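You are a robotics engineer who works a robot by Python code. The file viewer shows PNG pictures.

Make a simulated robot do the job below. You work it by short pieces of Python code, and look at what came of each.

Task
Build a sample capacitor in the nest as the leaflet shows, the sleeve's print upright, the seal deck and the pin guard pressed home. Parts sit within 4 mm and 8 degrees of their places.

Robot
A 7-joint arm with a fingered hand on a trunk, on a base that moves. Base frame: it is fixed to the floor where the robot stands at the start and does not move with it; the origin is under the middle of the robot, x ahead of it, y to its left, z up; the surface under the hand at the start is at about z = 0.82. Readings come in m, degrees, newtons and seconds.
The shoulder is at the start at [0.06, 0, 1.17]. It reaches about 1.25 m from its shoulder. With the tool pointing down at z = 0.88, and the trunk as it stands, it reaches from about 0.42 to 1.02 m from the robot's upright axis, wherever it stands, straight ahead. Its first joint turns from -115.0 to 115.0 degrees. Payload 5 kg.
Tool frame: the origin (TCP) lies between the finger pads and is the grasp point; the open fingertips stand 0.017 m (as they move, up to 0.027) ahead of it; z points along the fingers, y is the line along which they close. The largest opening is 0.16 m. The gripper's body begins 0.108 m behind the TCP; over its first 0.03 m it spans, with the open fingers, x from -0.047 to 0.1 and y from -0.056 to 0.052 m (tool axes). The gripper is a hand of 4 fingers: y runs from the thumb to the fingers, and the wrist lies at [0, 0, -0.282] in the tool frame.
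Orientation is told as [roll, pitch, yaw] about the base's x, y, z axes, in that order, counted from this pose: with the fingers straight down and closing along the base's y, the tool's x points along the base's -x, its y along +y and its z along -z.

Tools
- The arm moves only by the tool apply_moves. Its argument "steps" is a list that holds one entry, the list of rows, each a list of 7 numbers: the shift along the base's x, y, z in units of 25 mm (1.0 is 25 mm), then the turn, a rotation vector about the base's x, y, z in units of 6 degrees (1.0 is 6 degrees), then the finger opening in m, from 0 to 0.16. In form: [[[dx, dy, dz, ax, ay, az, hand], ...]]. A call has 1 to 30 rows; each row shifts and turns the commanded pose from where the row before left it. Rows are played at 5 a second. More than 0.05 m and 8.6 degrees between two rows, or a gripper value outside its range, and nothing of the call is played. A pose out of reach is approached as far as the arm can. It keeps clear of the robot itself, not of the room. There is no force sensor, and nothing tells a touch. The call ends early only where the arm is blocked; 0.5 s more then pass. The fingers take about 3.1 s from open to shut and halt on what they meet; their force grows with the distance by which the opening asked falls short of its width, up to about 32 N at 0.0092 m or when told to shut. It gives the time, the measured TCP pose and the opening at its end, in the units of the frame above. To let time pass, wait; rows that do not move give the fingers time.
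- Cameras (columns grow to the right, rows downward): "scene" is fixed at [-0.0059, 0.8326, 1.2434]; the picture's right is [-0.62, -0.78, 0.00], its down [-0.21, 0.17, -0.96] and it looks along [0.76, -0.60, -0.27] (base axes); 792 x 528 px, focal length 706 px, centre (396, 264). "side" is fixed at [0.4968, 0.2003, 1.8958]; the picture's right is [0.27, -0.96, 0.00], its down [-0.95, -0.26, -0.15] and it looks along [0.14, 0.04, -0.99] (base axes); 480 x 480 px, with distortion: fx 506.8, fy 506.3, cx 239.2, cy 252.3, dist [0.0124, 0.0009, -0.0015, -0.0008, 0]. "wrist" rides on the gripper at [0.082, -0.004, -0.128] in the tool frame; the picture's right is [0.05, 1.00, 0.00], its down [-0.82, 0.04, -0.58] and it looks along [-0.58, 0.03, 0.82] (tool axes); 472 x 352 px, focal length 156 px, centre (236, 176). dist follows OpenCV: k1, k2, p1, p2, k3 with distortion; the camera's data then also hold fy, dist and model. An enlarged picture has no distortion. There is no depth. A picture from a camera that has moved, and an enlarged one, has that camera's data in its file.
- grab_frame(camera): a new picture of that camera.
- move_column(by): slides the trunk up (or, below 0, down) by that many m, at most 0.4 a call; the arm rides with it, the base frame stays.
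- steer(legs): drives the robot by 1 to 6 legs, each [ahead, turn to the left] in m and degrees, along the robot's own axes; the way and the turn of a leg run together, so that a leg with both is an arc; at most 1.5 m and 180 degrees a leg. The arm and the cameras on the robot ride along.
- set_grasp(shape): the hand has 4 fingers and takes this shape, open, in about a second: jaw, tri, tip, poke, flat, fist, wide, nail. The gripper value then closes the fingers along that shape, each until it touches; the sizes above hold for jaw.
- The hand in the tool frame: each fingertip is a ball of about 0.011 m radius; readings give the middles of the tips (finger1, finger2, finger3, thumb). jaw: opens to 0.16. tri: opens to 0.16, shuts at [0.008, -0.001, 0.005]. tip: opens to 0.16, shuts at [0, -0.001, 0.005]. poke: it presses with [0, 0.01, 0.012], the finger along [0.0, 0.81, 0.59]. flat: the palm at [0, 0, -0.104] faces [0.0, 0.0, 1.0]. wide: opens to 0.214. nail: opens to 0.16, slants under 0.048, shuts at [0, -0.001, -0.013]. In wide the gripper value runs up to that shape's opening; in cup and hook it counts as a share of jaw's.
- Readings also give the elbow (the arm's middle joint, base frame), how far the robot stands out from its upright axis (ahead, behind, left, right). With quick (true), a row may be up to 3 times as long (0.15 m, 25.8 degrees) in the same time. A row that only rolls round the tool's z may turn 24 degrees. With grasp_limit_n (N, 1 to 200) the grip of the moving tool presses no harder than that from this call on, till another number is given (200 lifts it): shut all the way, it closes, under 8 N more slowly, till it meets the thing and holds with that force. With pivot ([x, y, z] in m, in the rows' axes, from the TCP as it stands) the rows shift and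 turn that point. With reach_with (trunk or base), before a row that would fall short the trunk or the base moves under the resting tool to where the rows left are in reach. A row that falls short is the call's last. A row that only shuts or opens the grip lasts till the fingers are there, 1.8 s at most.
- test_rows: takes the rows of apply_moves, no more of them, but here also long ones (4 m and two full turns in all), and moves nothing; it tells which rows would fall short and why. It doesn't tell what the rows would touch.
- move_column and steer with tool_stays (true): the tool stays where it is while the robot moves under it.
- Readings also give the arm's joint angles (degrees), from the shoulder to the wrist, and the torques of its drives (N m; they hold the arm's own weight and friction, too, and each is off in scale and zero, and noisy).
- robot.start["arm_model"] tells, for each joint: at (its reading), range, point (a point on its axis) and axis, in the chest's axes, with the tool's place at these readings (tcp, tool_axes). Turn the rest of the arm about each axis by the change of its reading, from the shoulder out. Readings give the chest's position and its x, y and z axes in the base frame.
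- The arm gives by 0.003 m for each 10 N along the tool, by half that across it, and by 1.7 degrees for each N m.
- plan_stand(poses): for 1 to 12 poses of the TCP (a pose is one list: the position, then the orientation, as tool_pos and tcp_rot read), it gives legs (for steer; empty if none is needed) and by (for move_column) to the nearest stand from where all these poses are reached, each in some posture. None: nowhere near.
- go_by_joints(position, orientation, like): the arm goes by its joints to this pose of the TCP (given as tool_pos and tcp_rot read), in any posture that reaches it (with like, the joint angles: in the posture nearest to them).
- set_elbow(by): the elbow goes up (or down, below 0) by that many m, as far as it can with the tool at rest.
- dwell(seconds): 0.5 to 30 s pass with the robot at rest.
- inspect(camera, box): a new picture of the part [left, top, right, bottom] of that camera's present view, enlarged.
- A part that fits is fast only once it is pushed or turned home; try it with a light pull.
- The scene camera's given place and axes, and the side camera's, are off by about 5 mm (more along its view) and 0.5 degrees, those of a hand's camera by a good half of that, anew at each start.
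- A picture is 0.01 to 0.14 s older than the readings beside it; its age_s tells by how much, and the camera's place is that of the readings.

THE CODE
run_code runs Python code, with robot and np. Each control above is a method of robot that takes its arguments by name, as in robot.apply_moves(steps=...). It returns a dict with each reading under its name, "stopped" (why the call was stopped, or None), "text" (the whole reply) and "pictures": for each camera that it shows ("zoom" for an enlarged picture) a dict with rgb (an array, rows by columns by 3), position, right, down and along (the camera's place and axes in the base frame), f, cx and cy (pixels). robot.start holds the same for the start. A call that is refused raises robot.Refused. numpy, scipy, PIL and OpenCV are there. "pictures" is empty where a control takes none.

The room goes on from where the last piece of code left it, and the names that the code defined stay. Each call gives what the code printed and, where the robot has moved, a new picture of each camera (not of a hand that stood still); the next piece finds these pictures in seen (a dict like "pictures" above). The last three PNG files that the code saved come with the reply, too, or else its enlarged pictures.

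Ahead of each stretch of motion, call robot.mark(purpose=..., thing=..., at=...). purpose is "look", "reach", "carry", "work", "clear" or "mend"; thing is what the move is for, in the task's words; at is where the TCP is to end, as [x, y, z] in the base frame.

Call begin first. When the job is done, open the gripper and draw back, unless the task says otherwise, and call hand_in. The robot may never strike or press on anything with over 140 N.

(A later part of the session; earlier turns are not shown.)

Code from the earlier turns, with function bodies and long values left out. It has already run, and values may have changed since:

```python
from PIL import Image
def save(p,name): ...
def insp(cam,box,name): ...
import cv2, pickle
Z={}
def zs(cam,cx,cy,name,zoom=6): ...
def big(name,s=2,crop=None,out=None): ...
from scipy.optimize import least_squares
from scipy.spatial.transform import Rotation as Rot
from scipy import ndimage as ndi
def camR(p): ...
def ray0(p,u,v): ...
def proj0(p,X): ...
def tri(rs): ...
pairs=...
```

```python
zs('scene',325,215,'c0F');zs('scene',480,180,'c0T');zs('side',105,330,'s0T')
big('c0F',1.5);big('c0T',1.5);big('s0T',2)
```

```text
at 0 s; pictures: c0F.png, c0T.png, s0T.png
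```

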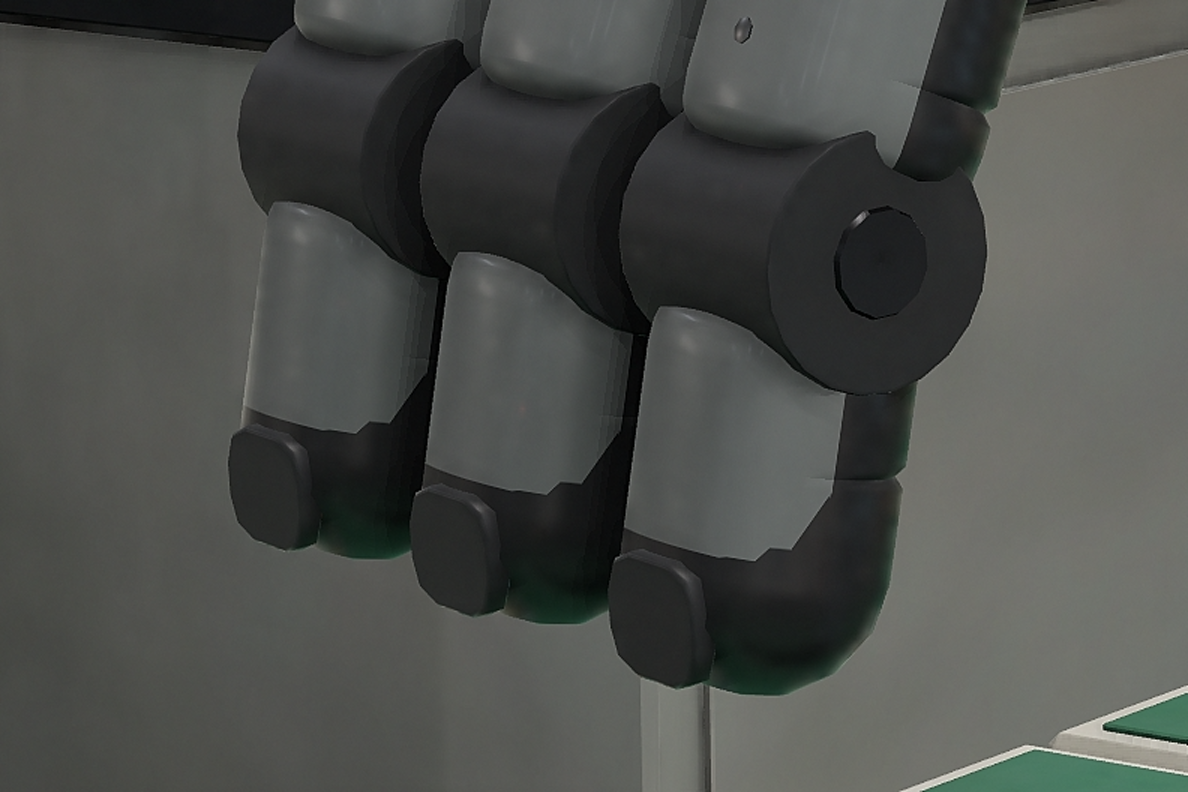

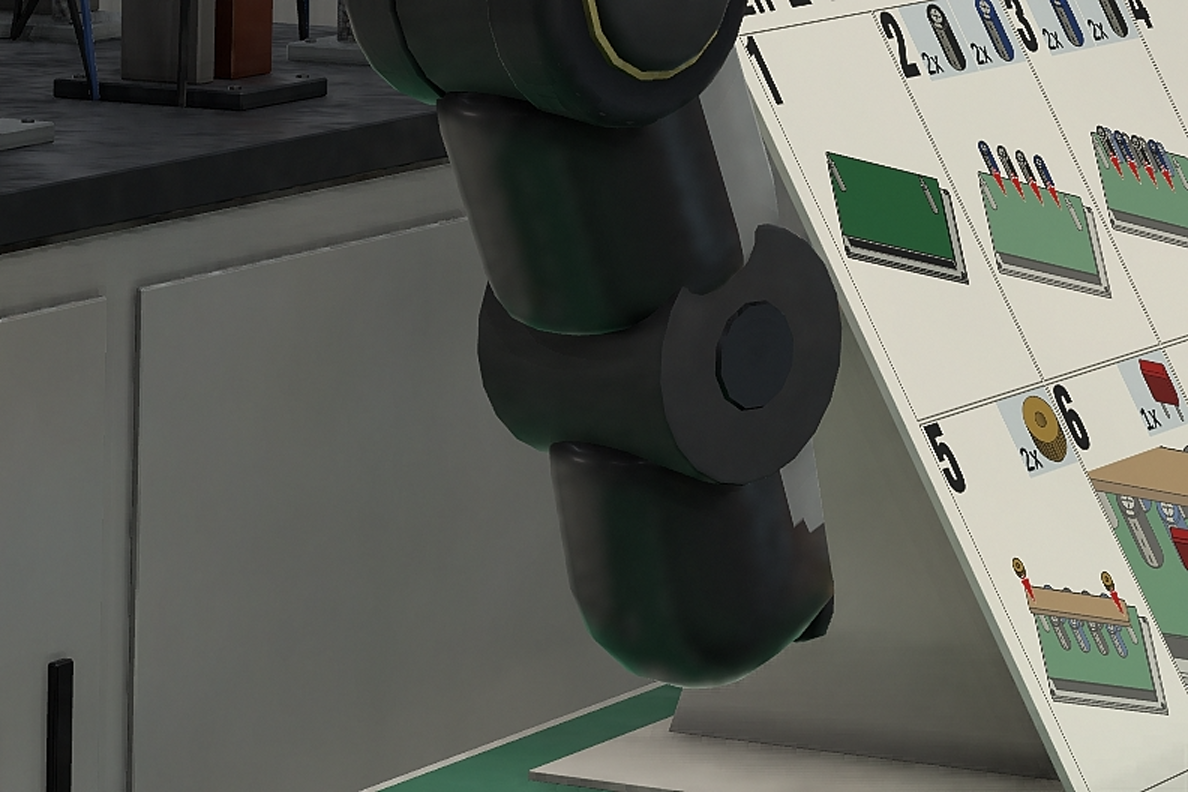

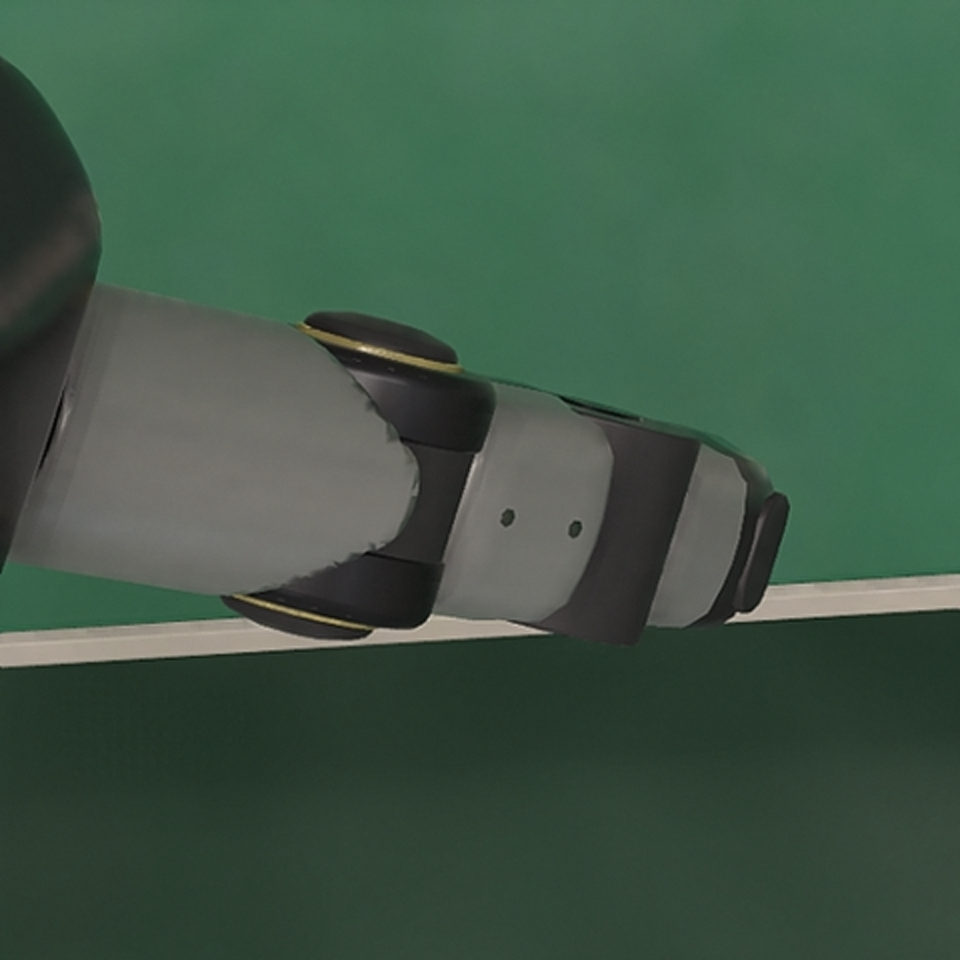

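```python
def blob(p,u,v,r=6):
    g=np.asarray(p['rgb']).astype(float).mean(2)
    s=4
    x0,y0=int(u-r-2),int(v-r-2)
    if x0<0 or y0<0 or x0+2*r+5>g.shape[1] or y0+2*r+5>g.shape[0]: return None
    w=g[y0:y0+int(2*r+5),x0:x0+int(2*r+5)]
    w=cv2.resize(w,None,fx=s,fy=s,interpolation=cv2.INTER_CUBIC)
    yy,xx=np.mgrid[:w.shape[0],:w.shape[1]]
    X=x0+(xx+.5)/s;Y=y0+(yy+.5)/s
    d=np.hypot(X-u,Y-v)
    near=d<r*0.4
    i=np.argmin(np.where(near,ndi.gaussian_filter(w,3),1e9));lo=w.flat[i]
    hi=np.percentile(w[(d<r)],70)
    for fr in (0.4,0.3,0.2,0.12):
        lab,n=ndi.label(w<lo+fr*(hi-lo));m=lab==lab.flat[i]
        if d[m].max()<r: return X[m].mean(),Y[m].mean()
    return None
OBS=[] # (landmark, picture name, u, v, sigma)
CAM={}
for n in Z: CAM[n]={'s':'side','c':'scene','w':'wrist'}[n[0]]
def add(l,n,u,v,s=1,r=6,sig=0.5,ref=True):
    u/=s;v/=s
    if ref:
        b=blob(Z[n],u,v,r)
        if b is None or np.hypot(b[0]-u,b[1]-v)>2: print('noref',l,n,b,u,v); sig*=1.5
        else: u,v=b
    OBS.append((l,n,u,v,sig))
# names: B=back F=front L=left R=right
for l,u,v in [('nBL',200,243),('nBR',717,212),('nFR',748,725),('nFL',225,757)]: add(l,'sN',u,v,2,8)
for l,u,v in [('nBL',153,408),('nFL',719,583),('nFR',1039,325)]: add(l,'cN',u,v,1.5,12)
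for l,u,v in [('nBL',705,458),('nBR',409,532),('nFR',232,261),('nFL',556,169)]: add(l,'w0N',u,v,2,5)
add('tBL','w0N',210,682,2,5)
for l,u,v in [('sBR',641,302),('sFR',652,693),('sFL',304,714),('sg1',337,372),('sg2',397,368)]: add(l,'sS',u,v,2,8)
for l,u,v in [('sBL',210,639),('sFR',981,590),('sg1',503,83),('sg2',562,54)]: add(l,'cS',u,v,1.5,13)
for l,u,v in [('sBL',617,393),('sBR',412,438),('sFR',346,245),('sFL',567,191),('sg1',533,507),('sg2',494,515)]: add(l,'w0S',u,v,2,5)
add('tFR','w0T',122,240,2,5,ref=False,sig=1)
add('tFL','sC',338,656,2,8);add('tBR','sB',811,89,2,8)
add('tFL','cA',959,765,1.5,10);add('tBL','cA',54,536,1.5,10);add('tFR','cB',1102,507,1.5,10)
for k,v in pairs.items():
    for n,u,w in v:
        if k.startswith('pin'): add(k,n,u,w,1,ref=False,sig=1.2)
        else: add(k,n,u,w,1,8)
zs('side',273,215,'sE');zs('side',397,283,'sD');zs('scene',243,470,'cS2')
big('sE');big('sD');big('cS2',1.5)
```

```text
at 0 s; pictures: sE.png, sD.png, cS2.png
```

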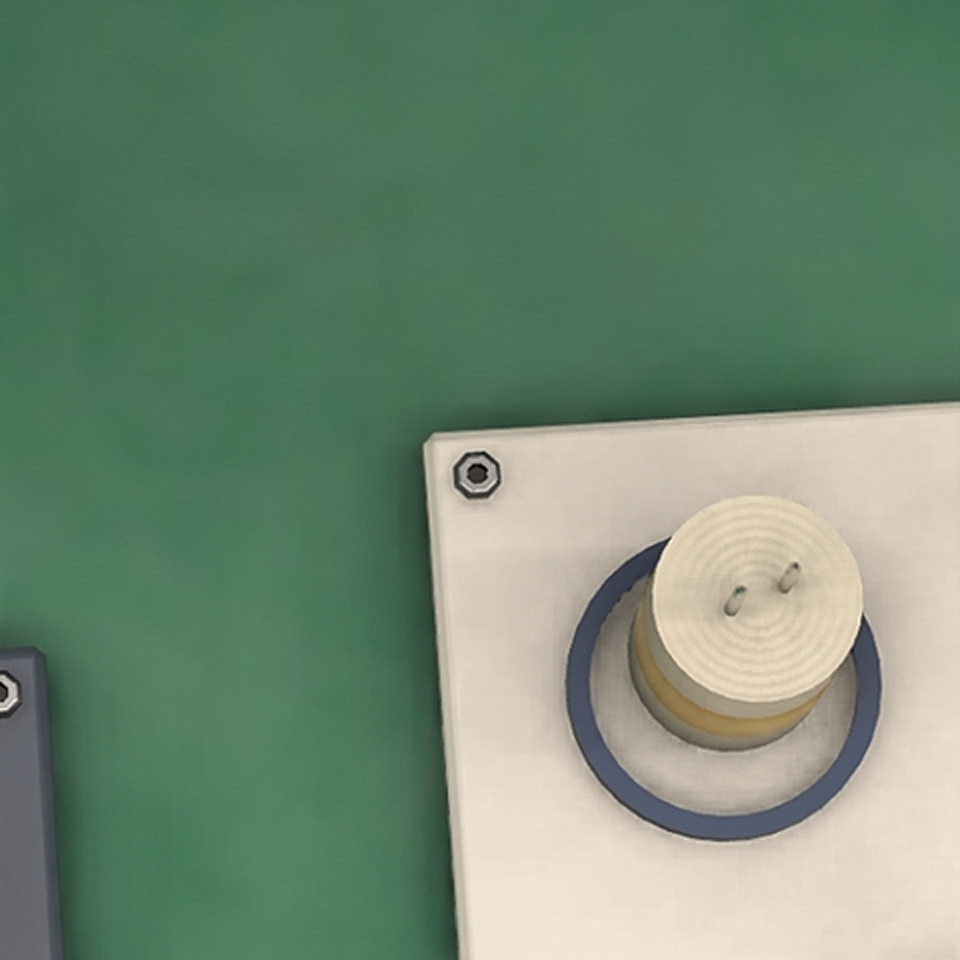

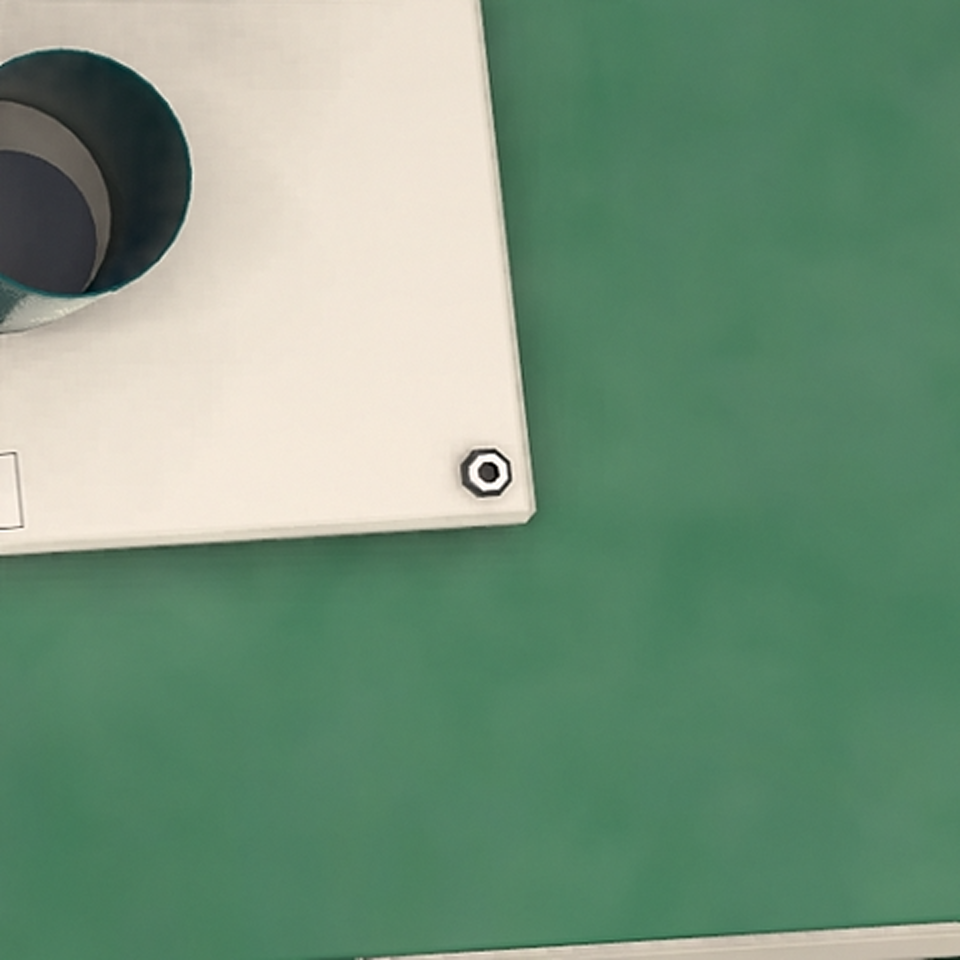

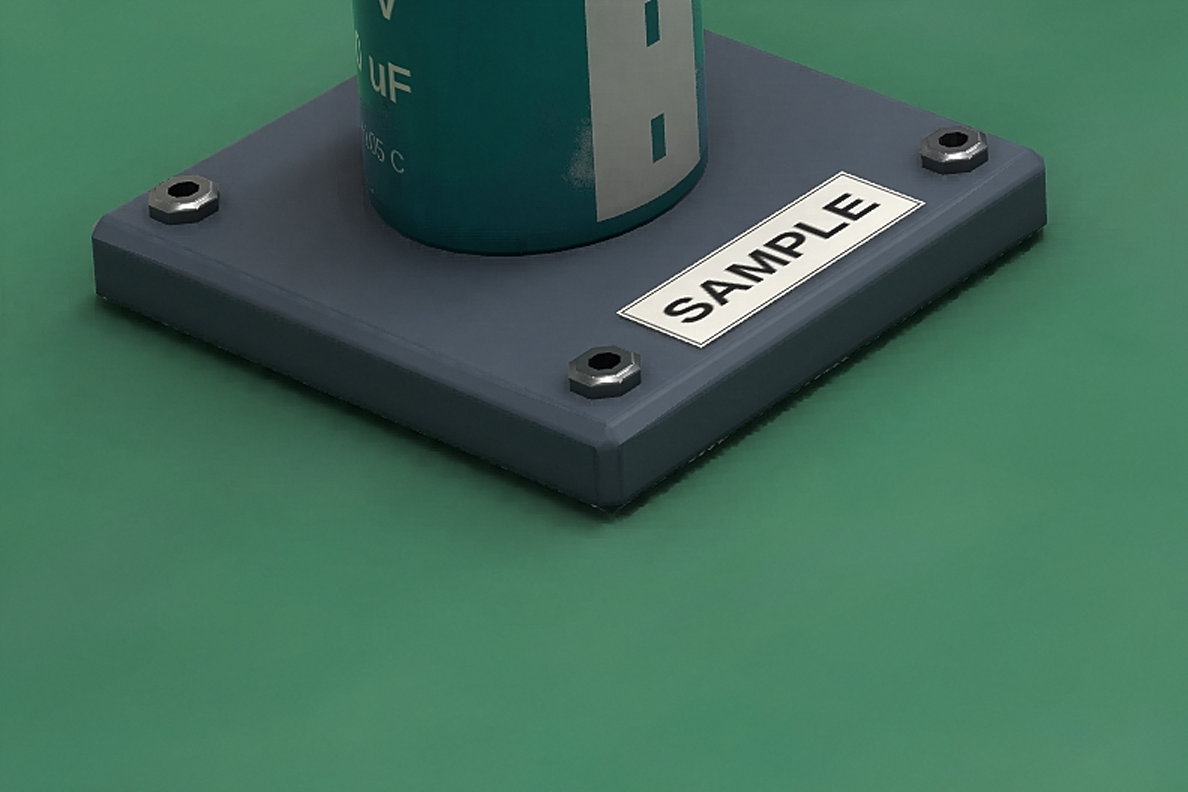

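```python
CAM['cS2']='scene'
add('tBL','sE',477,473,2,8);add('tFR','sD',488,472,2,8);add('sFL','cS2',604,361,1.5,13)
SHOT={n:0 for n in Z if n[0]=='w'}   # wrist picture -> shot id
COR={'scene':np.zeros(6),'side':np.zeros(6),'wrist':np.zeros(6)}
SC={}
def pose(n,cor=None,sc=None):
    cor=COR if cor is None else cor; sc=SC if sc is None else sc
    p=Z[n];c=cor[CAM[n]];R=camR(p)
    t=np.array(p['position'],float)+R@c[:3]; R=R@Rot.from_rotvec(c[3:]).as_matrix()
    if CAM[n]=='wrist' and SHOT.get(n) in sc:
        s=sc[SHOT[n]]; t=t+s[:3]; R=Rot.from_rotvec(s[3:]).as_matrix()@R
    return t,R
def proj(n,X,tR=None):
    p=Z[n];t,R=pose(n) if tR is None else tR
    q=(np.atleast_2d(X)-t)@R;return np.c_[p['cx']+p['f']*q[:,0]/q[:,2],p['cy']+p['f']*q[:,1]/q[:,2]]
def ray(n,u,v,s=1):
    p=Z[n];t,R=pose(n);d=R@np.array([(u/s-p['cx'])/p['f'],(v/s-p['cy'])/p['f'],1.]);return t,d/np.linalg.norm(d)
def onz(n,u,v,z,s=1):
    o,d=ray(n,u,v,s);return o+d*(z-o[2])/d[2]
LM={}
SAMEZ=[['nBL','nBR','nFR','nFL'],['sBL','sBR','sFR','sFL'],['tBL','tBR','tFR','tFL'],['sg1','sg2'],['g1','g2'],['deck1','deck2']]
EXTRA=[]
def BA(verbose=True,st=0.0004,sr=0.08):
    global COR,SC
    ls=sorted({o[0] for o in OBS});shots=sorted({SHOT[o[1]] for o in OBS if CAM[o[1]]=='wrist'})
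    for l in ls:
        if l not in LM: LM[l]=tri([ray(o[1],o[2],o[3]) for o in OBS if o[0]==l])[0]
    x0=np.r_[COR['scene'],COR['side'],COR['wrist'],np.concatenate([SC.get(s,np.zeros(6)) for s in shots]),np.concatenate([LM[l] for l in ls])]
    ns=sorted({o[1] for o in OBS})
    byn={n:[o for o in OBS if o[1]==n] for n in ns}
    def unpack(x):
        cor={'scene':x[:6],'side':x[6:12],'wrist':x[12:18]}
        sc={s:x[18+6*i:24+6*i] for i,s in enumerate(shots)}
        k=18+6*len(shots);lm={l:x[k+3*i:k+3*i+3] for i,l in enumerate(ls)}
        return cor,sc,lm
    d=np.pi/180
    def res(x):
        cor,sc,lm=unpack(x);r=[]
        for n in ns:
            os_=byn[n];uv=proj(n,np.array([lm[o[0]] for o in os_]),pose(n,cor,sc))
            r.append(((uv-np.array([o[2:4] for o in os_]))/np.array([[o[4]] for o in os_])).ravel())
        for c in('scene','side'): r.append(cor[c]/np.array([.004,.004,.008,.4*d,.4*d,.4*d]))
        r.append(cor['wrist']/np.array([.002,.002,.004,.25*d,.25*d,.25*d]))
        for s in shots: r.append(sc[s]/np.array([st]*3+[sr*d]*3))
        for g in SAMEZ:
            z=np.array([lm[l][2] for l in g]);r.append((z-z.mean())/0.00003)
        for e in EXTRA: r.append(np.atleast_1d(e(cor,sc,lm)))
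        return np.concatenate(r)
    s=least_squares(res,x0,x_scale=1e-3,loss='soft_l1',f_scale=2.5)
    COR,SC,lm=unpack(s.x);LM.update(lm)
    C=np.linalg.inv(s.jac.T@s.jac);sd=np.sqrt(np.diag(C));_,_,sl=unpack(sd)
    if verbose:
        print('cost',s.cost,'n',len(s.fun)-len(s.x))
        for c in COR: print(c,COR[c][:3]*1e3,COR[c][3:]/d)
        for c in SC: print('shot',c,SC[c][:3]*1e3,SC[c][3:]/d)
        for l in ls: print(l,LM[l],sl[l]*1e3)
        for o in OBS:
            e=proj(o[1],LM[o[0]])[0]-o[2:4]
            if np.abs(e).max()>2*o[4]: print('res',o[0],o[1],e)
BA()
for a,b in [('nBL','nBR'),('nFL','nFR'),('nBL','nFL'),('nBR','nFR'),('tBL','tBR'),('tFL','tFR'),('tBL','tFL'),('sBL','sBR'),('sBL','sFL'),('g1','g2'),('deck1','deck2'),('pin1','pin2'),('sg1','sg2')]:
    v=LM[b]-LM[a];print(a,b,round(np.linalg.norm(v)*1e3,2),round(np.degrees(np.arctan2(v[1],v[0])),2))
```

```text
cost 3.1857634192676314 n 54
scene [ 0.8044 -3.1417  3.7467] [ 0.1718 -0.0696 -0.4256]
side [ 1.4066 -0.4701 -3.235 ] [ 0.0399 -0.0519 -0.2107]
wrist [ 0.76   -0.7969  2.1026] [-0.0609 -0.1713  0.0938]
shot 0 [-0.0153  0.0293 -0.035 ] [-0.008  -0.0066 -0.0176]
deck1 [0.6718 0.076  0.8504] [3.9139 3.8192 4.4084]
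deck2 [0.6621 0.0784 0.8504] [3.8537 3.7926 4.4084]
g1 [0.7496 0.057  0.8442] [4.4406 4.0448 4.4708]
g2 [0.7523 0.0473 0.8442] [4.4713 4.1156 4.4709]
nBL [0.6598 0.3549 0.8335] [3.6009 2.3396 4.5111]
nBR [0.6901 0.2678 0.8335] [3.858  2.7113 4.511 ]
nFL [0.5726 0.3246 0.8335] [3.1418 2.3298 4.5108]
nFR [0.6029 0.2374 0.8335] [3.3691 2.7672 4.5108]
pin1 [0.7297 0.1484 0.8951] [4.1485 3.3881 4.1361]
pin2 [0.7358 0.1405 0.8955] [4.196  3.4442 4.1358]
sBL [0.6936 0.5632 0.8334] [3.7593 2.4241 4.5235]
sBR [0.714  0.5044 0.8334] [3.9028 2.3415 4.5237]
sFL [0.6254 0.5394 0.8334] [3.3478 2.2586 4.5237]
sFR [0.6458 0.4807 0.8334] [3.4748 2.1927 4.5234]
sg1 [0.6737 0.5287 0.9069] [3.5349 2.2869 4.0328]
sg2 [0.677  0.5192 0.9069] [3.5562 2.272  4.0328]
tBL [0.7523 0.1958 0.8315] [4.3207 3.1719 4.5394]
tBR [ 0.8354 -0.043   0.8315] [5.2071 4.8838 4.5392]
tFL [0.5988 0.1424 0.8315] [3.4502 3.324  4.5386]
tFR [ 0.6818 -0.0964  0.8315] [4.2518 5.1303 4.5396]
nBL nBR 92.27 -70.81
nFL nFR 92.3 -70.82
nBL nFL 92.27 -160.84
nBR nFR 92.29 -160.82
tBL tBR 252.92 -70.82
tFL tFR 252.89 -70.82
tBL tFL 162.56 -160.83
sBL sBR 62.22 -70.84
sBL sFL 72.22 -160.83
g1 g2 10.03 -74.22
deck1 deck2 10.02 165.78
pin1 pin2 9.94 -52.37
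sg1 sg2 10.04 -70.71
at 0 s; pictures: none, as the robot has not moved
```

```python
def circ(c,r,ang,ax=None):
    a=np.radians(ang);P=np.c_[r*np.cos(a),r*np.sin(a),0*a]
    if ax is not None: P=Rot.from_rotvec([ax[0],ax[1],0]).apply(P)
    return P+np.asarray(c)
_F={}
def fimg(n):
    k=(n,id(Z[n]['rgb']))
    if k not in _F: _F[k]=ndi.gaussian_filter(np.asarray(Z[n]['rgb']).astype(float),(0.7,0.7,0))
    return _F[k]
def edge(n,P,N,w,pol=0):
    im=fimg(n);ts=np.arange(-w-1,w+1.01,0.25)
    S=P[:,None,:]+ts[None,:,None]*N[:,None,:]
    V=np.stack([ndi.map_coordinates(im[...,k],[S[...,1]-.5,S[...,0]-.5],order=1,mode='nearest') for k in range(3)],-1)
    G=V[:,8:]-V[:,:-8];t=ts[4:-4]
    g=np.linalg.norm(G,axis=-1) if pol==0 else pol*G.mean(-1)
    i=g.argmax(1);out=[]
    for j,k in enumerate(i):
        m=(np.abs(t-t[k])<=1.0);ww=np.clip(g[j]-0.6*g[j,k],0,None)*m
        out.append((ww*t).sum()/max(ww.sum(),1e-9))
    out=np.array(out);ok=(g.max(1)>6)&(P[:,0]>3)&(P[:,1]>3)&(P[:,0]<im.shape[1]-3)&(P[:,1]<im.shape[0]-3)
    return P+out[:,None]*N,ok
def azim(n,c):
    t,_=pose(n);return np.degrees(np.arctan2(t[1]-c[1],t[0]-c[0]))
def fitc(views,c,r,fixz=False,fixr=False,ws=(5,3,2),show=True):
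    # views: (name, a0, a1, pol); angles relative to the direction toward the camera
    x=np.r_[c,r].astype(float)
    for w in ws:
        D=[]
        for n,a0,a1,pol in views:
            ang=azim(n,x[:3])+np.arange(a0,a1,3.)
            P=proj(n,circ(x[:3],x[3],ang));T=proj(n,circ(x[:3],x[3],ang+.5))-P
            N=np.c_[T[:,1],-T[:,0]];N/=np.linalg.norm(N,axis=1)[:,None]
            sg=np.sign(((P-proj(n,x[:3]))*N).sum(1));N*=sg[:,None]
            E,ok=edge(n,P,N,w,pol);D.append((n,ang[ok],E[ok],N[ok]))
        x1=x.copy()
        def res(y):
            r_=[((proj(n,circ(y[:3],y[3],a))-E)*N).sum(1) for n,a,E,N in D]
            return np.concatenate(r_+[[(y[2]-x1[2])*(1e7 if fixz else 0),(y[3]-x1[3])*(1e7 if fixr else 0)]])
        s=least_squares(res,x,x_scale=1e-3,loss='cauchy',f_scale=0.5);x=s.x
    if show: print('c',x[:3],'dia %.2f'%(2e3*x[3]),'med res %.2f'%np.median(np.abs(s.fun)),len(s.fun))
    return x
def draw(n,circles=(),pts=(),s=2,out=None,crop=None,lines=()):
    im=cv2.resize(np.asarray(Z[n]['rgb']).astype(np.uint8),None,fx=s,fy=s,interpolation=cv2.INTER_CUBIC).copy()
    for x in circles:
        P=proj(n,circ(x[:3],x[3],np.arange(0,360,4.)))*s-.5
        for q in P: cv2.circle(im,(int(round(q[0]*16)),int(round(q[1]*16))),14,(255,0,255),-1,cv2.LINE_AA,4)
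    for X in pts:
        q=proj(n,X)[0]*s-.5;cv2.drawMarker(im,(int(round(q[0])),int(round(q[1]))),(255,0,0),cv2.MARKER_CROSS,12,1)
    for A,B in lines:
        q=proj(n,np.array([A,B]))*s-.5;cv2.line(im,tuple((q[0]*16).round().astype(int)),tuple((q[1]*16).round().astype(int)),(255,255,0),1,cv2.LINE_AA,4)
    if crop is not None: im=im[int(crop[1]*s):int(crop[3]*s),int(crop[0]*s):int(crop[2]*s)]
    Image.fromarray(im).save((out or n)+'.png')
def t2(a,ua,va,sa,b,ub,vb,sb): return tri([ray(a,ua,va,sa),ray(b,ub,vb,sb)])[0]
def measure():
    G={}
    def f(k,views,c,r,**kw):
        print(k,end=' ');G[k]=fitc(views,c,r,**kw)
    c=t2('sN',467,467,2,'cN',605,242,1.5)
    f('nest_o',[('sN',0,360,-1),('cN',0,360,-1)],c,.0323)
    f('nest_ch',[('sN',0,360,1),('cN',0,360,1)],G['nest_o'][:3],.024)
    f('nest_i',[('sN',0,360,1),('cN',110,250,1)],G['nest_o'][:3]-[0,0,.002],.022)
    f('nest_fl',[('sN',130,230,-1),('cN',150,210,-1)],G['nest_o'][:3]-[0,0,.021],G['nest_i'][3],fixr=True)
    f('nest_b',[('sN',-40,40,0),('cN',-70,70,0)],G['nest_o'][:3]-[0,0,.024],G['nest_o'][3],fixr=True)
    f('sl_t',[('sB',90,270,1),('cB',90,270,1)],t2('sB',486,688,2,'cB',689,312,1.5),.021)
    f('sl_b',[('sB',-80,80,1),('cB',-20,80,1)],G['sl_t'][:3]-[0,0,.054],G['sl_t'][3])
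    f('can_t',[('sB',-80,80,-1),('cB',90,270,0)],t2('sB',692,246,2,'cB',411,153,1.5),.0195)
    f('can_ti',[('sB',0,360,1),('cB',-70,70,1)],G['can_t'][:3],.0186)
    f('can_b',[('sB',-80,80,1),('cB',-70,70,1)],G['can_t'][:3]-[0,0,.06],G['can_t'][3])
    f('w_t',[('sA',0,360,-1),('cA',-80,260,-1)],t2('sA',254,262,2,'cA',370,238,1.5),.0176)
    f('w_b',[('sA',-70,70,1),('cA',-10,70,1)],G['w_t'][:3]-[0,0,.049],G['w_t'][3],fixr=True)
    f('d_t',[('sA',100,260,1),('cA',100,260,1)],(LM['deck1']+LM['deck2'])/2,.0185)
    f('d_b',[('sA',-70,70,1),('cA',10,80,1)],G['d_t'][:3]-[0,0,.008],G['d_t'][3],fixr=True)
    f('g_b',[('sA',-70,30,0),('cA',-70,70,1)],(LM['g1']+LM['g2'])/2-[0,0,.014],.012)
    f('ring_o',[('sA',0,360,1),('cA',100,260,1)],t2('sA',695,319,2,'cA',622,349,1.5),.0277)
    f('ring_i',[('sA',-150,100,-1)],G['ring_o'][:3],.0235,fixz=True)
    f('s_can',[('sS',0,360,-1),('cS',-90,90,-1)],t2('sS',391,393,2,'cS',539,187,1.5),.0195)
    f('s_sl',[('sS',-70,70,0),('cS',-80,80,0)],G['s_can'][:3]-[0,0,.006],.021)
    return G
G=measure()
draw('cA',[G[k] for k in ['w_t','w_b','d_t','d_b','g_b','ring_o','ring_i','sl_t','sl_b','can_b']],s=1.5)
draw('sB',[G[k] for k in ['g_b','ring_o','ring_i','sl_t','sl_b','can_b','can_t']])
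draw('cN',[G[k] for k in G if k.startswith('nest')],s=1.5)
```

```text
nest_o c [0.6313 0.2962 0.8531] dia 64.09 med res 0.10 242
nest_ch c [0.6313 0.2962 0.8531] dia 48.39 med res 0.09 242
nest_i c [0.6313 0.2962 0.8511] dia 44.32 med res 0.09 169
nest_fl c [0.632  0.2966 0.8306] dia 44.32 med res 0.11 49
nest_b c [0.6318 0.2964 0.8294] dia 64.09 med res 0.62 75
sl_t c [ 0.7032 -0.0021  0.883 ] dia 42.04 med res 0.13 122
sl_b c [ 0.7032 -0.002   0.8291] dia 42.70 med res 0.11 90
can_t c [ 0.7851 -0.0168  0.8889] dia 39.65 med res 0.18 116
can_ti c [ 0.7852 -0.0169  0.8893] dia 38.30 med res 0.06 169
can_b c [ 0.7851 -0.0168  0.8314] dia 40.19 med res 0.12 91
w_t c [0.733  0.1441 0.8783] dia 36.10 med res 0.15 230
w_b c [0.7332 0.144  0.8294] dia 36.10 med res 0.09 76
d_t c [0.6669 0.0772 0.8501] dia 37.49 med res 0.07 100
d_b c [0.6671 0.0772 0.8418] dia 37.49 med res 0.15 73
g_b c [0.7495 0.0538 0.8294] dia 19.69 med res 0.40 83
ring_o c [0.7546 0.0633 0.833 ] dia 56.66 med res 0.37 165
ring_i c [0.7546 0.0632 0.833 ] dia 47.35 med res 0.27 85
s_can c [0.6753 0.5239 0.8911] dia 40.10 med res 0.11 182
s_sl c [0.6753 0.5239 0.885 ] dia 41.16 med res 0.19 103
at 0 s; pictures: cA.png, sB.png, cN.png
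```

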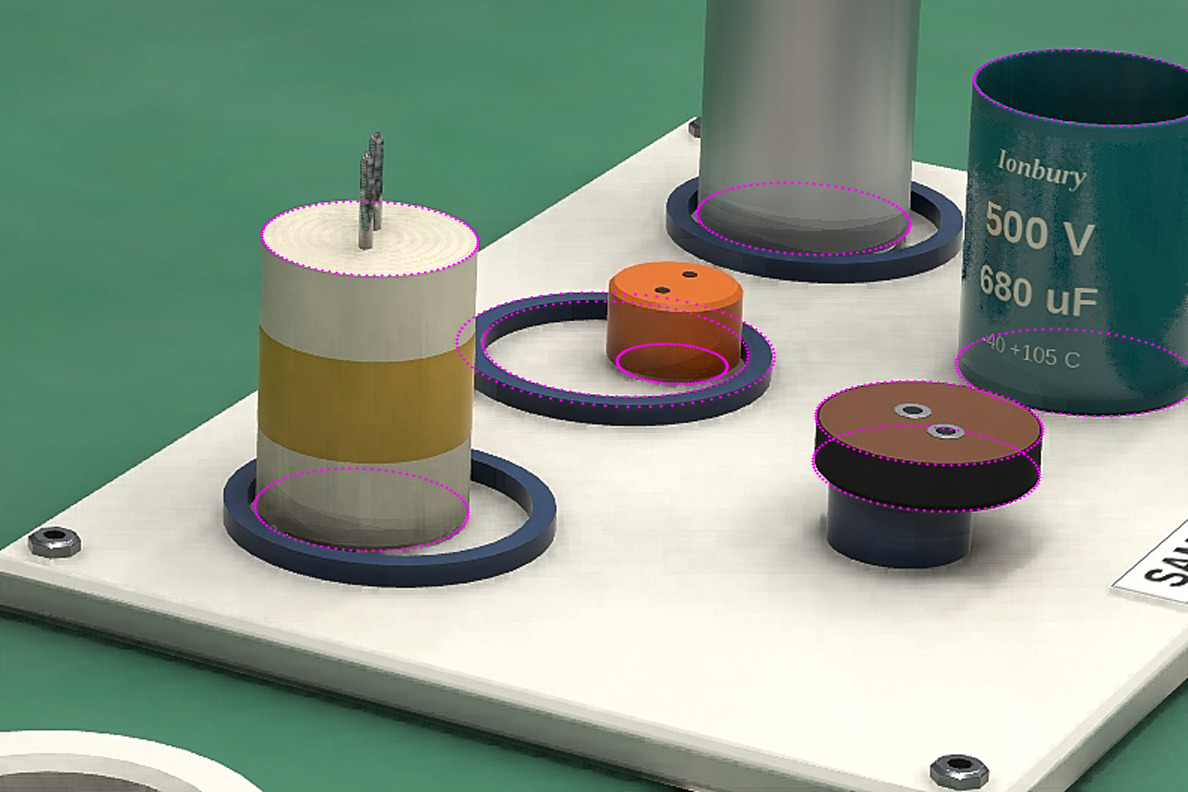

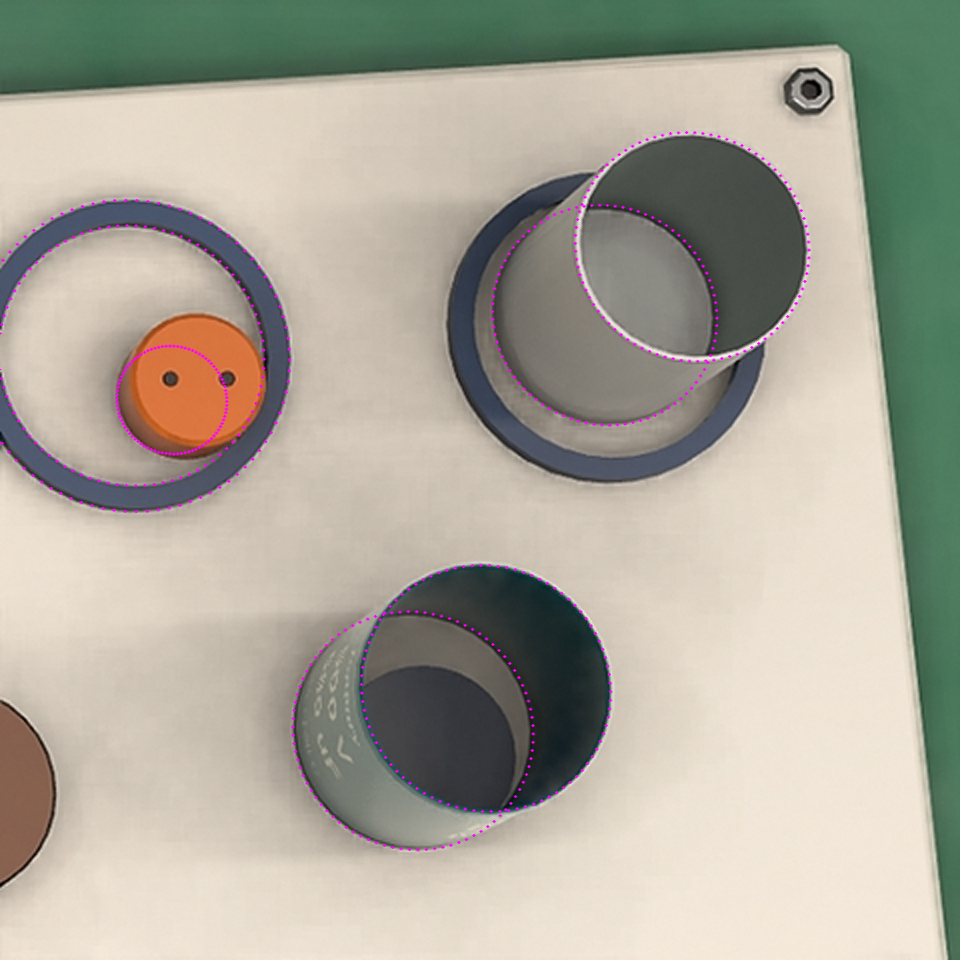

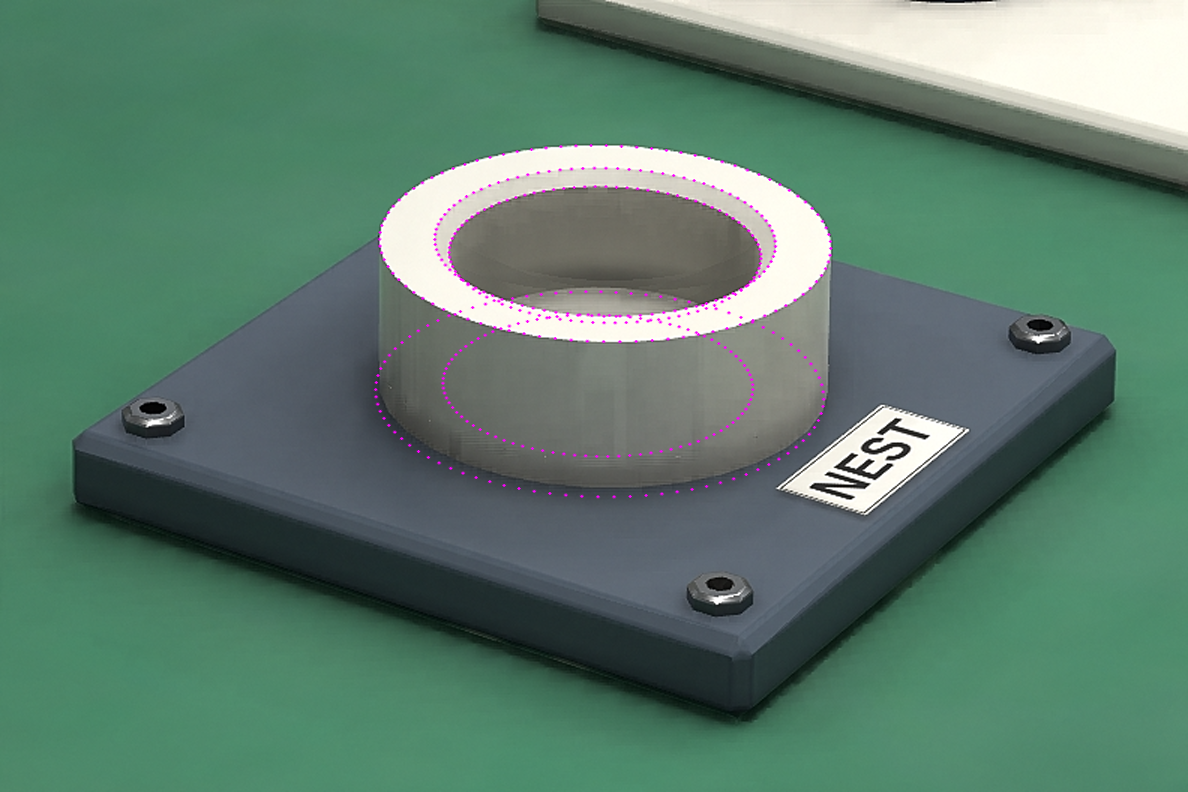

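```python
def oncyl(n,u,v,s,c,r):
    o,d=ray(n,u,v,s);p=o[:2]-c[:2];e=d[:2]
    a=e@e;b=p@e;cc=p@p-r*r;t=(-b-np.sqrt(b*b-a*cc))/a;X=o+t*d
    return round(np.degrees(np.arctan2(X[1]-c[1],X[0]-c[0]))%360,1),round(X[2],4)
cs=G['s_can'];ct=G['sl_t']
print('sample stripe',[oncyl('cS',u,v,1.5,cs,.0213) for u,v in [(673,354),(679,472),(685,587)]],[oncyl('w0S',u,v,2,cs,.0213) for u,v in [(476,297),(480,331),(485,368)]],oncyl('sS',441,560,2,cs,.0213))
print('sample V tip',oncyl('cS',414,468,1.5,cs,.0213),'other print V',oncyl('sS',553,420,2,cs,.0213))
print('tray V tip',oncyl('cB',676,481,1.5,ct,.0213),oncyl('w0T',466,338,2,ct,.0213),'5 left',oncyl('cB',581,445,1.5,ct,.0213),'second 5 left',oncyl('cB',796,445,1.5,ct,.0213))
R0=np.diag([-1.,1,-1])
CMD={'p':np.array(robot.start['tool_pos']),'R':Rot.identity(),'g':0.16}
def mkrows(Ps,Rs,Gs,start=None):
    p,R=(CMD['p'],CMD['R']) if start is None else start
    rows=[]
    for P,Q,g in zip(Ps,Rs,Gs):
        rows.append([float(x) for x in np.r_[(np.asarray(P)-p)/0.025,np.degrees((Q*R.inv()).as_rotvec())/6,g]]);p,R=np.asarray(P),Q
    return rows
def yaw(a): return Rot.from_euler('z',a,degrees=True)
t=robot.test_rows(steps=[mkrows([[.703,-.002,.96],[.703,-.002,.875],[.703,-.002,.96],[.67,.15,.96],[.631,.296,.93],[.631,.296,.88]],[yaw(30),yaw(30),yaw(30),yaw(-46),yaw(-122),yaw(-122)],[.07]*6)])
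print(t['text'])
```

```text
sample stripe [(np.float64(199.7), np.float64(0.874)), (np.float64(199.5), np.float64(0.8579)), (np.float64(199.4), np.float64(0.842))] [(np.float64(199.3), np.float64(0.8418)), (np.float64(199.4), np.float64(0.8576)), (np.float64(199.0), np.float64(0.874))] (np.float64(198.8), np.float64(0.8577))
sample V tip (np.float64(102.7), np.float64(0.861)) other print V (np.float64(292.7), np.float64(0.8629))
tray V tip (np.float64(129.0), np.float64(0.8589)) (np.float64(129.4), np.float64(0.8591)) 5 left (np.float64(75.7), np.float64(0.861)) second 5 left (np.float64(199.4), np.float64(0.8623))
every row is in reach
fingertips at the last pose, as now bent (base frame): [[0.723, 0.272, 0.873], [0.707, 0.247, 0.873], [0.691, 0.222, 0.873], [0.552, 0.343, 0.876]]
at 0 s; pictures: scene, wrist, side
```

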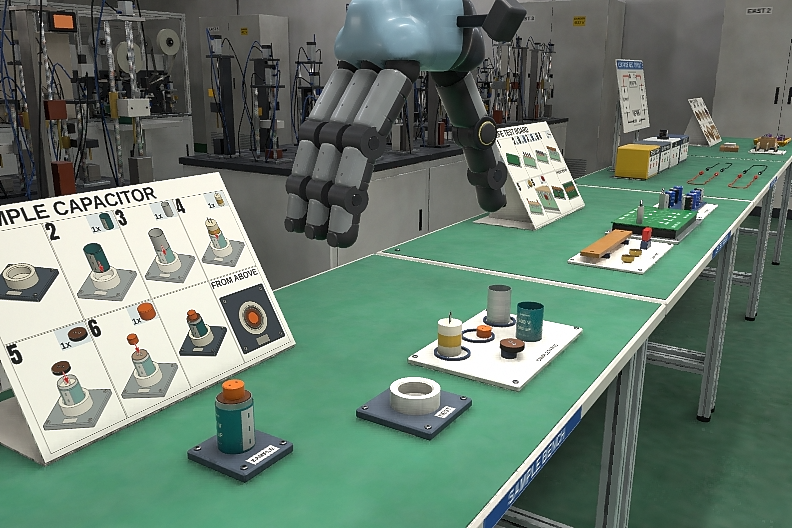

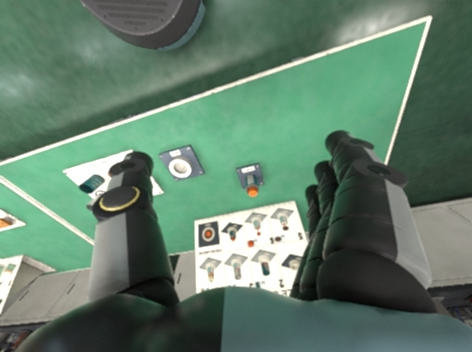

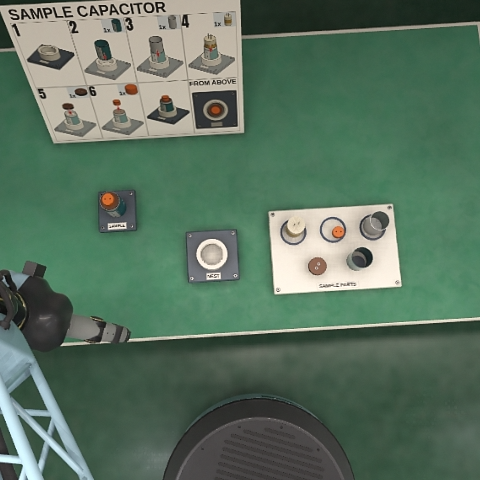

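```python
from scipy.interpolate import CubicSpline, PchipInterpolator
CMD['yaw']=0.;CMD['tilt']=np.zeros(2)
LOG=[]
def mkR(y,tilt=(0,0)): return Rot.from_rotvec(np.radians([tilt[0],tilt[1],0]))*yaw(y)
def report(r):
    LOG.append((dict(CMD),{k:v for k,v in r.items() if k not in('pictures',)}))
    print('t',r['time'],'stopped',r['stopped'],'cmd',CMD['p'],round(CMD['yaw'],2),CMD['tilt'],'\n meas',r['tool_pos'],r['tcp_rot'],'gap',r['finger_gap'],'\n tips',r['fingertips'],'\n q',r['joint angles'],'tq',r['joint torques'],'chest',r['chest position'])
def play(Ps,Ys,Ts,Gs,dry=False,**kw):
    Rs=[mkR(y,t) for y,t in zip(Ys,Ts)]
    rows=mkrows(Ps,Rs,Gs)
    A=np.array(rows)
    print('rows',len(rows),'max step mm',round(np.linalg.norm(A[:,:3],axis=1).max()*25,1),'deg',round(np.linalg.norm(A[:,3:6],axis=1).max()*6,1))
    if dry: print(np.c_[np.array(Ps),Ys,Gs]); return
    r=robot.apply_moves(steps=[rows],**kw)
    CMD.update(p=np.array(Ps[-1],float),R=Rs[-1],g=Gs[-1],yaw=Ys[-1],tilt=np.array(Ts[-1],float))
    report(r);return r
def go(p,y=None,g=None,tilt=None,up=0.,down=0.,n=None,v=0.038,w=7.6,turn=(0.,1.),gspan=(0.,1.),hold=0,dry=False,**kw):
    # smooth Bezier path: leaves straight up by about 'up', arrives straight down from about 'down'
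    p0=CMD['p'];p=np.array(p,float);y=CMD['yaw'] if y is None else y;g=CMD['g'] if g is None else g
    tilt=CMD['tilt'] if tilt is None else np.array(tilt,float)
    ez=np.array([0,0,1.])
    C=[p0]+([p0+ez*up*.6,p0+ez*up] if up else [])+([p+ez*down,p+ez*down*.6] if down else [])+[p]
    from math import comb
    u=np.linspace(0,1,400)[:,None];k=len(C)-1
    B=sum(comb(k,i)*u**i*(1-u)**(k-i)*C[i] for i in range(k+1))
    L=np.r_[0,np.cumsum(np.linalg.norm(np.diff(B,axis=0),axis=1)+1e-9)]
    def prof(t,a=0.25):
        t=np.clip(t,0,1);vm=1/(1-a)
        return np.where(t<a,vm*t*t/(2*a),np.where(t>1-a,1-vm*(1-t)**2/(2*a),vm*(t-a/2)))
    if n is None: n=int(np.ceil(max(L[-1]/v/0.75,abs(y-CMD['yaw'])/w/0.85/(turn[1]-turn[0]),2)))
    t=np.arange(1,n+1)/n;s=prof(t)*L[-1]
    Ps=np.stack([np.interp(s,L,B[:,i]) for i in range(3)],1);Ps[-1]=p
    f=prof((t-turn[0])/(turn[1]-turn[0]),0.15)
    Ys=CMD['yaw']+f*(y-CMD['yaw']);Ts=CMD['tilt']+f[:,None]*(tilt-CMD['tilt'])
    Gs=CMD['g']+np.clip((t-gspan[0])/(gspan[1]-gspan[0]),0,1)*(g-CMD['g'])
    Ps,Ys,Ts,Gs=[list(a)+[a[-1]]*hold for a in (Ps,Ys,Ts,Gs)]
    return play(Ps,Ys,Ts,Gs,dry=dry,**kw)
robot.mark(purpose='reach',thing='sleeve',at=[0.703,-0.002,0.875])
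r=robot.set_grasp(shape='tip');report(r)
r=go([0.7032,-0.0021,0.935],y=30,g=0.066,down=0.10,gspan=(0,0.7))
```

```text
t 0.9 stopped None cmd [0.4421 0.4626 1.1377] 0.0 [0. 0.] 
 meas [0.4421, 0.4626, 1.1377] [0.0, 0.0, 0.0] gap 0.1602 
 tips [[0.0301, 0.1218, -0.0116], [0.0002, 0.09, 0.0072], [-0.0295, 0.1215, -0.0114], [-0.0002, -0.0932, 0.0042]] 
 q [-30.6, 18.5, 24.0, 105.9, -8.8, 57.4, -31.7] tq [2.41, -29.99, 3.41, -13.38, -0.42, -0.06, 0.33] chest [0.0006, 0.0003, 1.1698]
rows 22 max step mm 36.3 deg 1.6
t 5.7 stopped None cmd [ 0.7032 -0.0021  0.935 ] 30.0 [0. 0.] 
 meas [0.7021, -0.003, 0.9343] [0.1, -0.1, 29.8] gap 0.065 
 tips [[0.0305, 0.1247, -0.0148], [0.0002, 0.0426, 0.0059], [-0.0304, 0.1254, -0.0147], [0.0, -0.0448, 0.0041]] 
 q [13.2, 36.5, 16.6, 106.6, -15.3, 39.0, -107.5] tq [1.68, -39.39, 3.91, -10.02, -0.55, 0.01, 0.37] chest [0.0004, 0.0001, 1.1698]
at 6 s; pictures: scene, wrist, side
```

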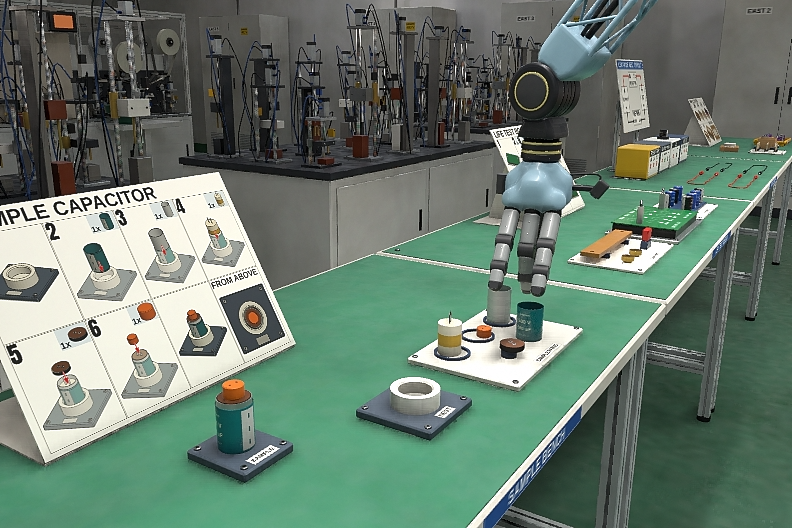

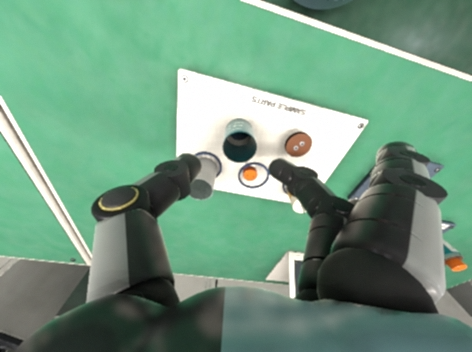

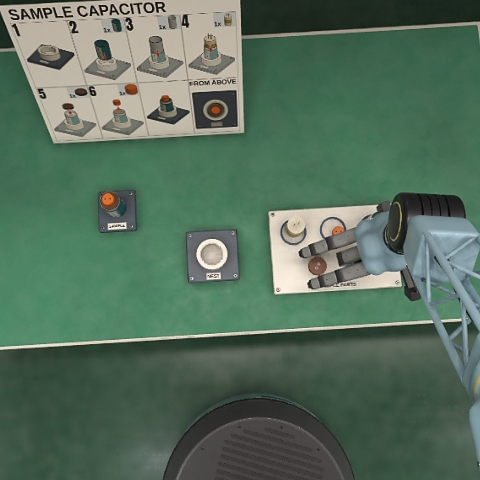

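```python
NS=[0]
def newshot():
    NS[0]+=1;k=NS[0]
    r=robot.grab_frame(camera='wrist');n='w%d'%k;Z[n]=r['pictures']['wrist'];CAM[n]='wrist';SHOT[n]=k
    TOOL[k]=(CMD['p'].copy(),CMD['R'],LOG[-1][1]);return k
TOOL={0:(np.array(robot.start['tool_pos']),Rot.identity(),robot.start)}
FULL={}
for c in('scene','side'):
    Z[c]=robot.start['pictures'][c];CAM[c]=c
def zat(cam,X,name,zoom=6):
    base=cam if cam!='wrist' else 'w%d'%NS[0]
    u,v=proj(base,X)[0];zs(cam,u,v,name,zoom);CAM[name]=cam
    if cam=='wrist': SHOT[name]=NS[0]
    return name
def lmshots(ls,out='m'):
    k=NS[0];tiles=[]
    for l in ls:
        u,v=proj('w%d'%k,LM[l])[0]
        if not(3<u<469 and 3<v<349): print('out',l);continue
        n=zat('wrist',LM[l],'w%d_%s'%(k,l));u,v=proj(n,LM[l])[0]
        im=np.pad(np.asarray(Z[n]['rgb']).astype(np.uint8),((60,60),(60,60),(0,0)))
        x0,y0=int(u),int(v);t=cv2.resize(im[y0+10:y0+110,x0+10:x0+110],None,fx=3,fy=3,interpolation=cv2.INTER_CUBIC).copy()
        cv2.drawMarker(t,(int((u-x0+50)*3),int((v-y0+50)*3)),(255,0,0),cv2.MARKER_CROSS,8,1)
        cv2.putText(t,l,(4,16),0,.6,(255,0,255),2);tiles.append(t);TILE[l]=(n,x0-50,y0-50,len(tiles)-1)
    while len(tiles)%4: tiles.append(np.zeros((300,300,3),np.uint8))
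    Image.fromarray(np.vstack([np.hstack(tiles[i:i+4]) for i in range(0,len(tiles),4)])).save(out+'.png')
TILE={}
def addt(l,U,V,r=8,**kw):
    n,x0,y0,i=TILE[l];add(l,n,x0+(U-300*(i%4))/3,y0+(V-300*(i//4))/3,1,r,**kw)
k=newshot()
lmshots(['tFR','tFL','deck1','deck2','g1','g2','nFL','sg1','sg2','tBR','nBL','sBL'])
zat('wrist',[.7032,-.0021,.89],'w1_h',3);big('w1_h',2)
zat('scene',[.7032,-.0021,.91],'c1_h');draw('c1_h',s=1.5)
```

```text
at 6 s; pictures: m.png, w1_h.png, c1_h.png
```

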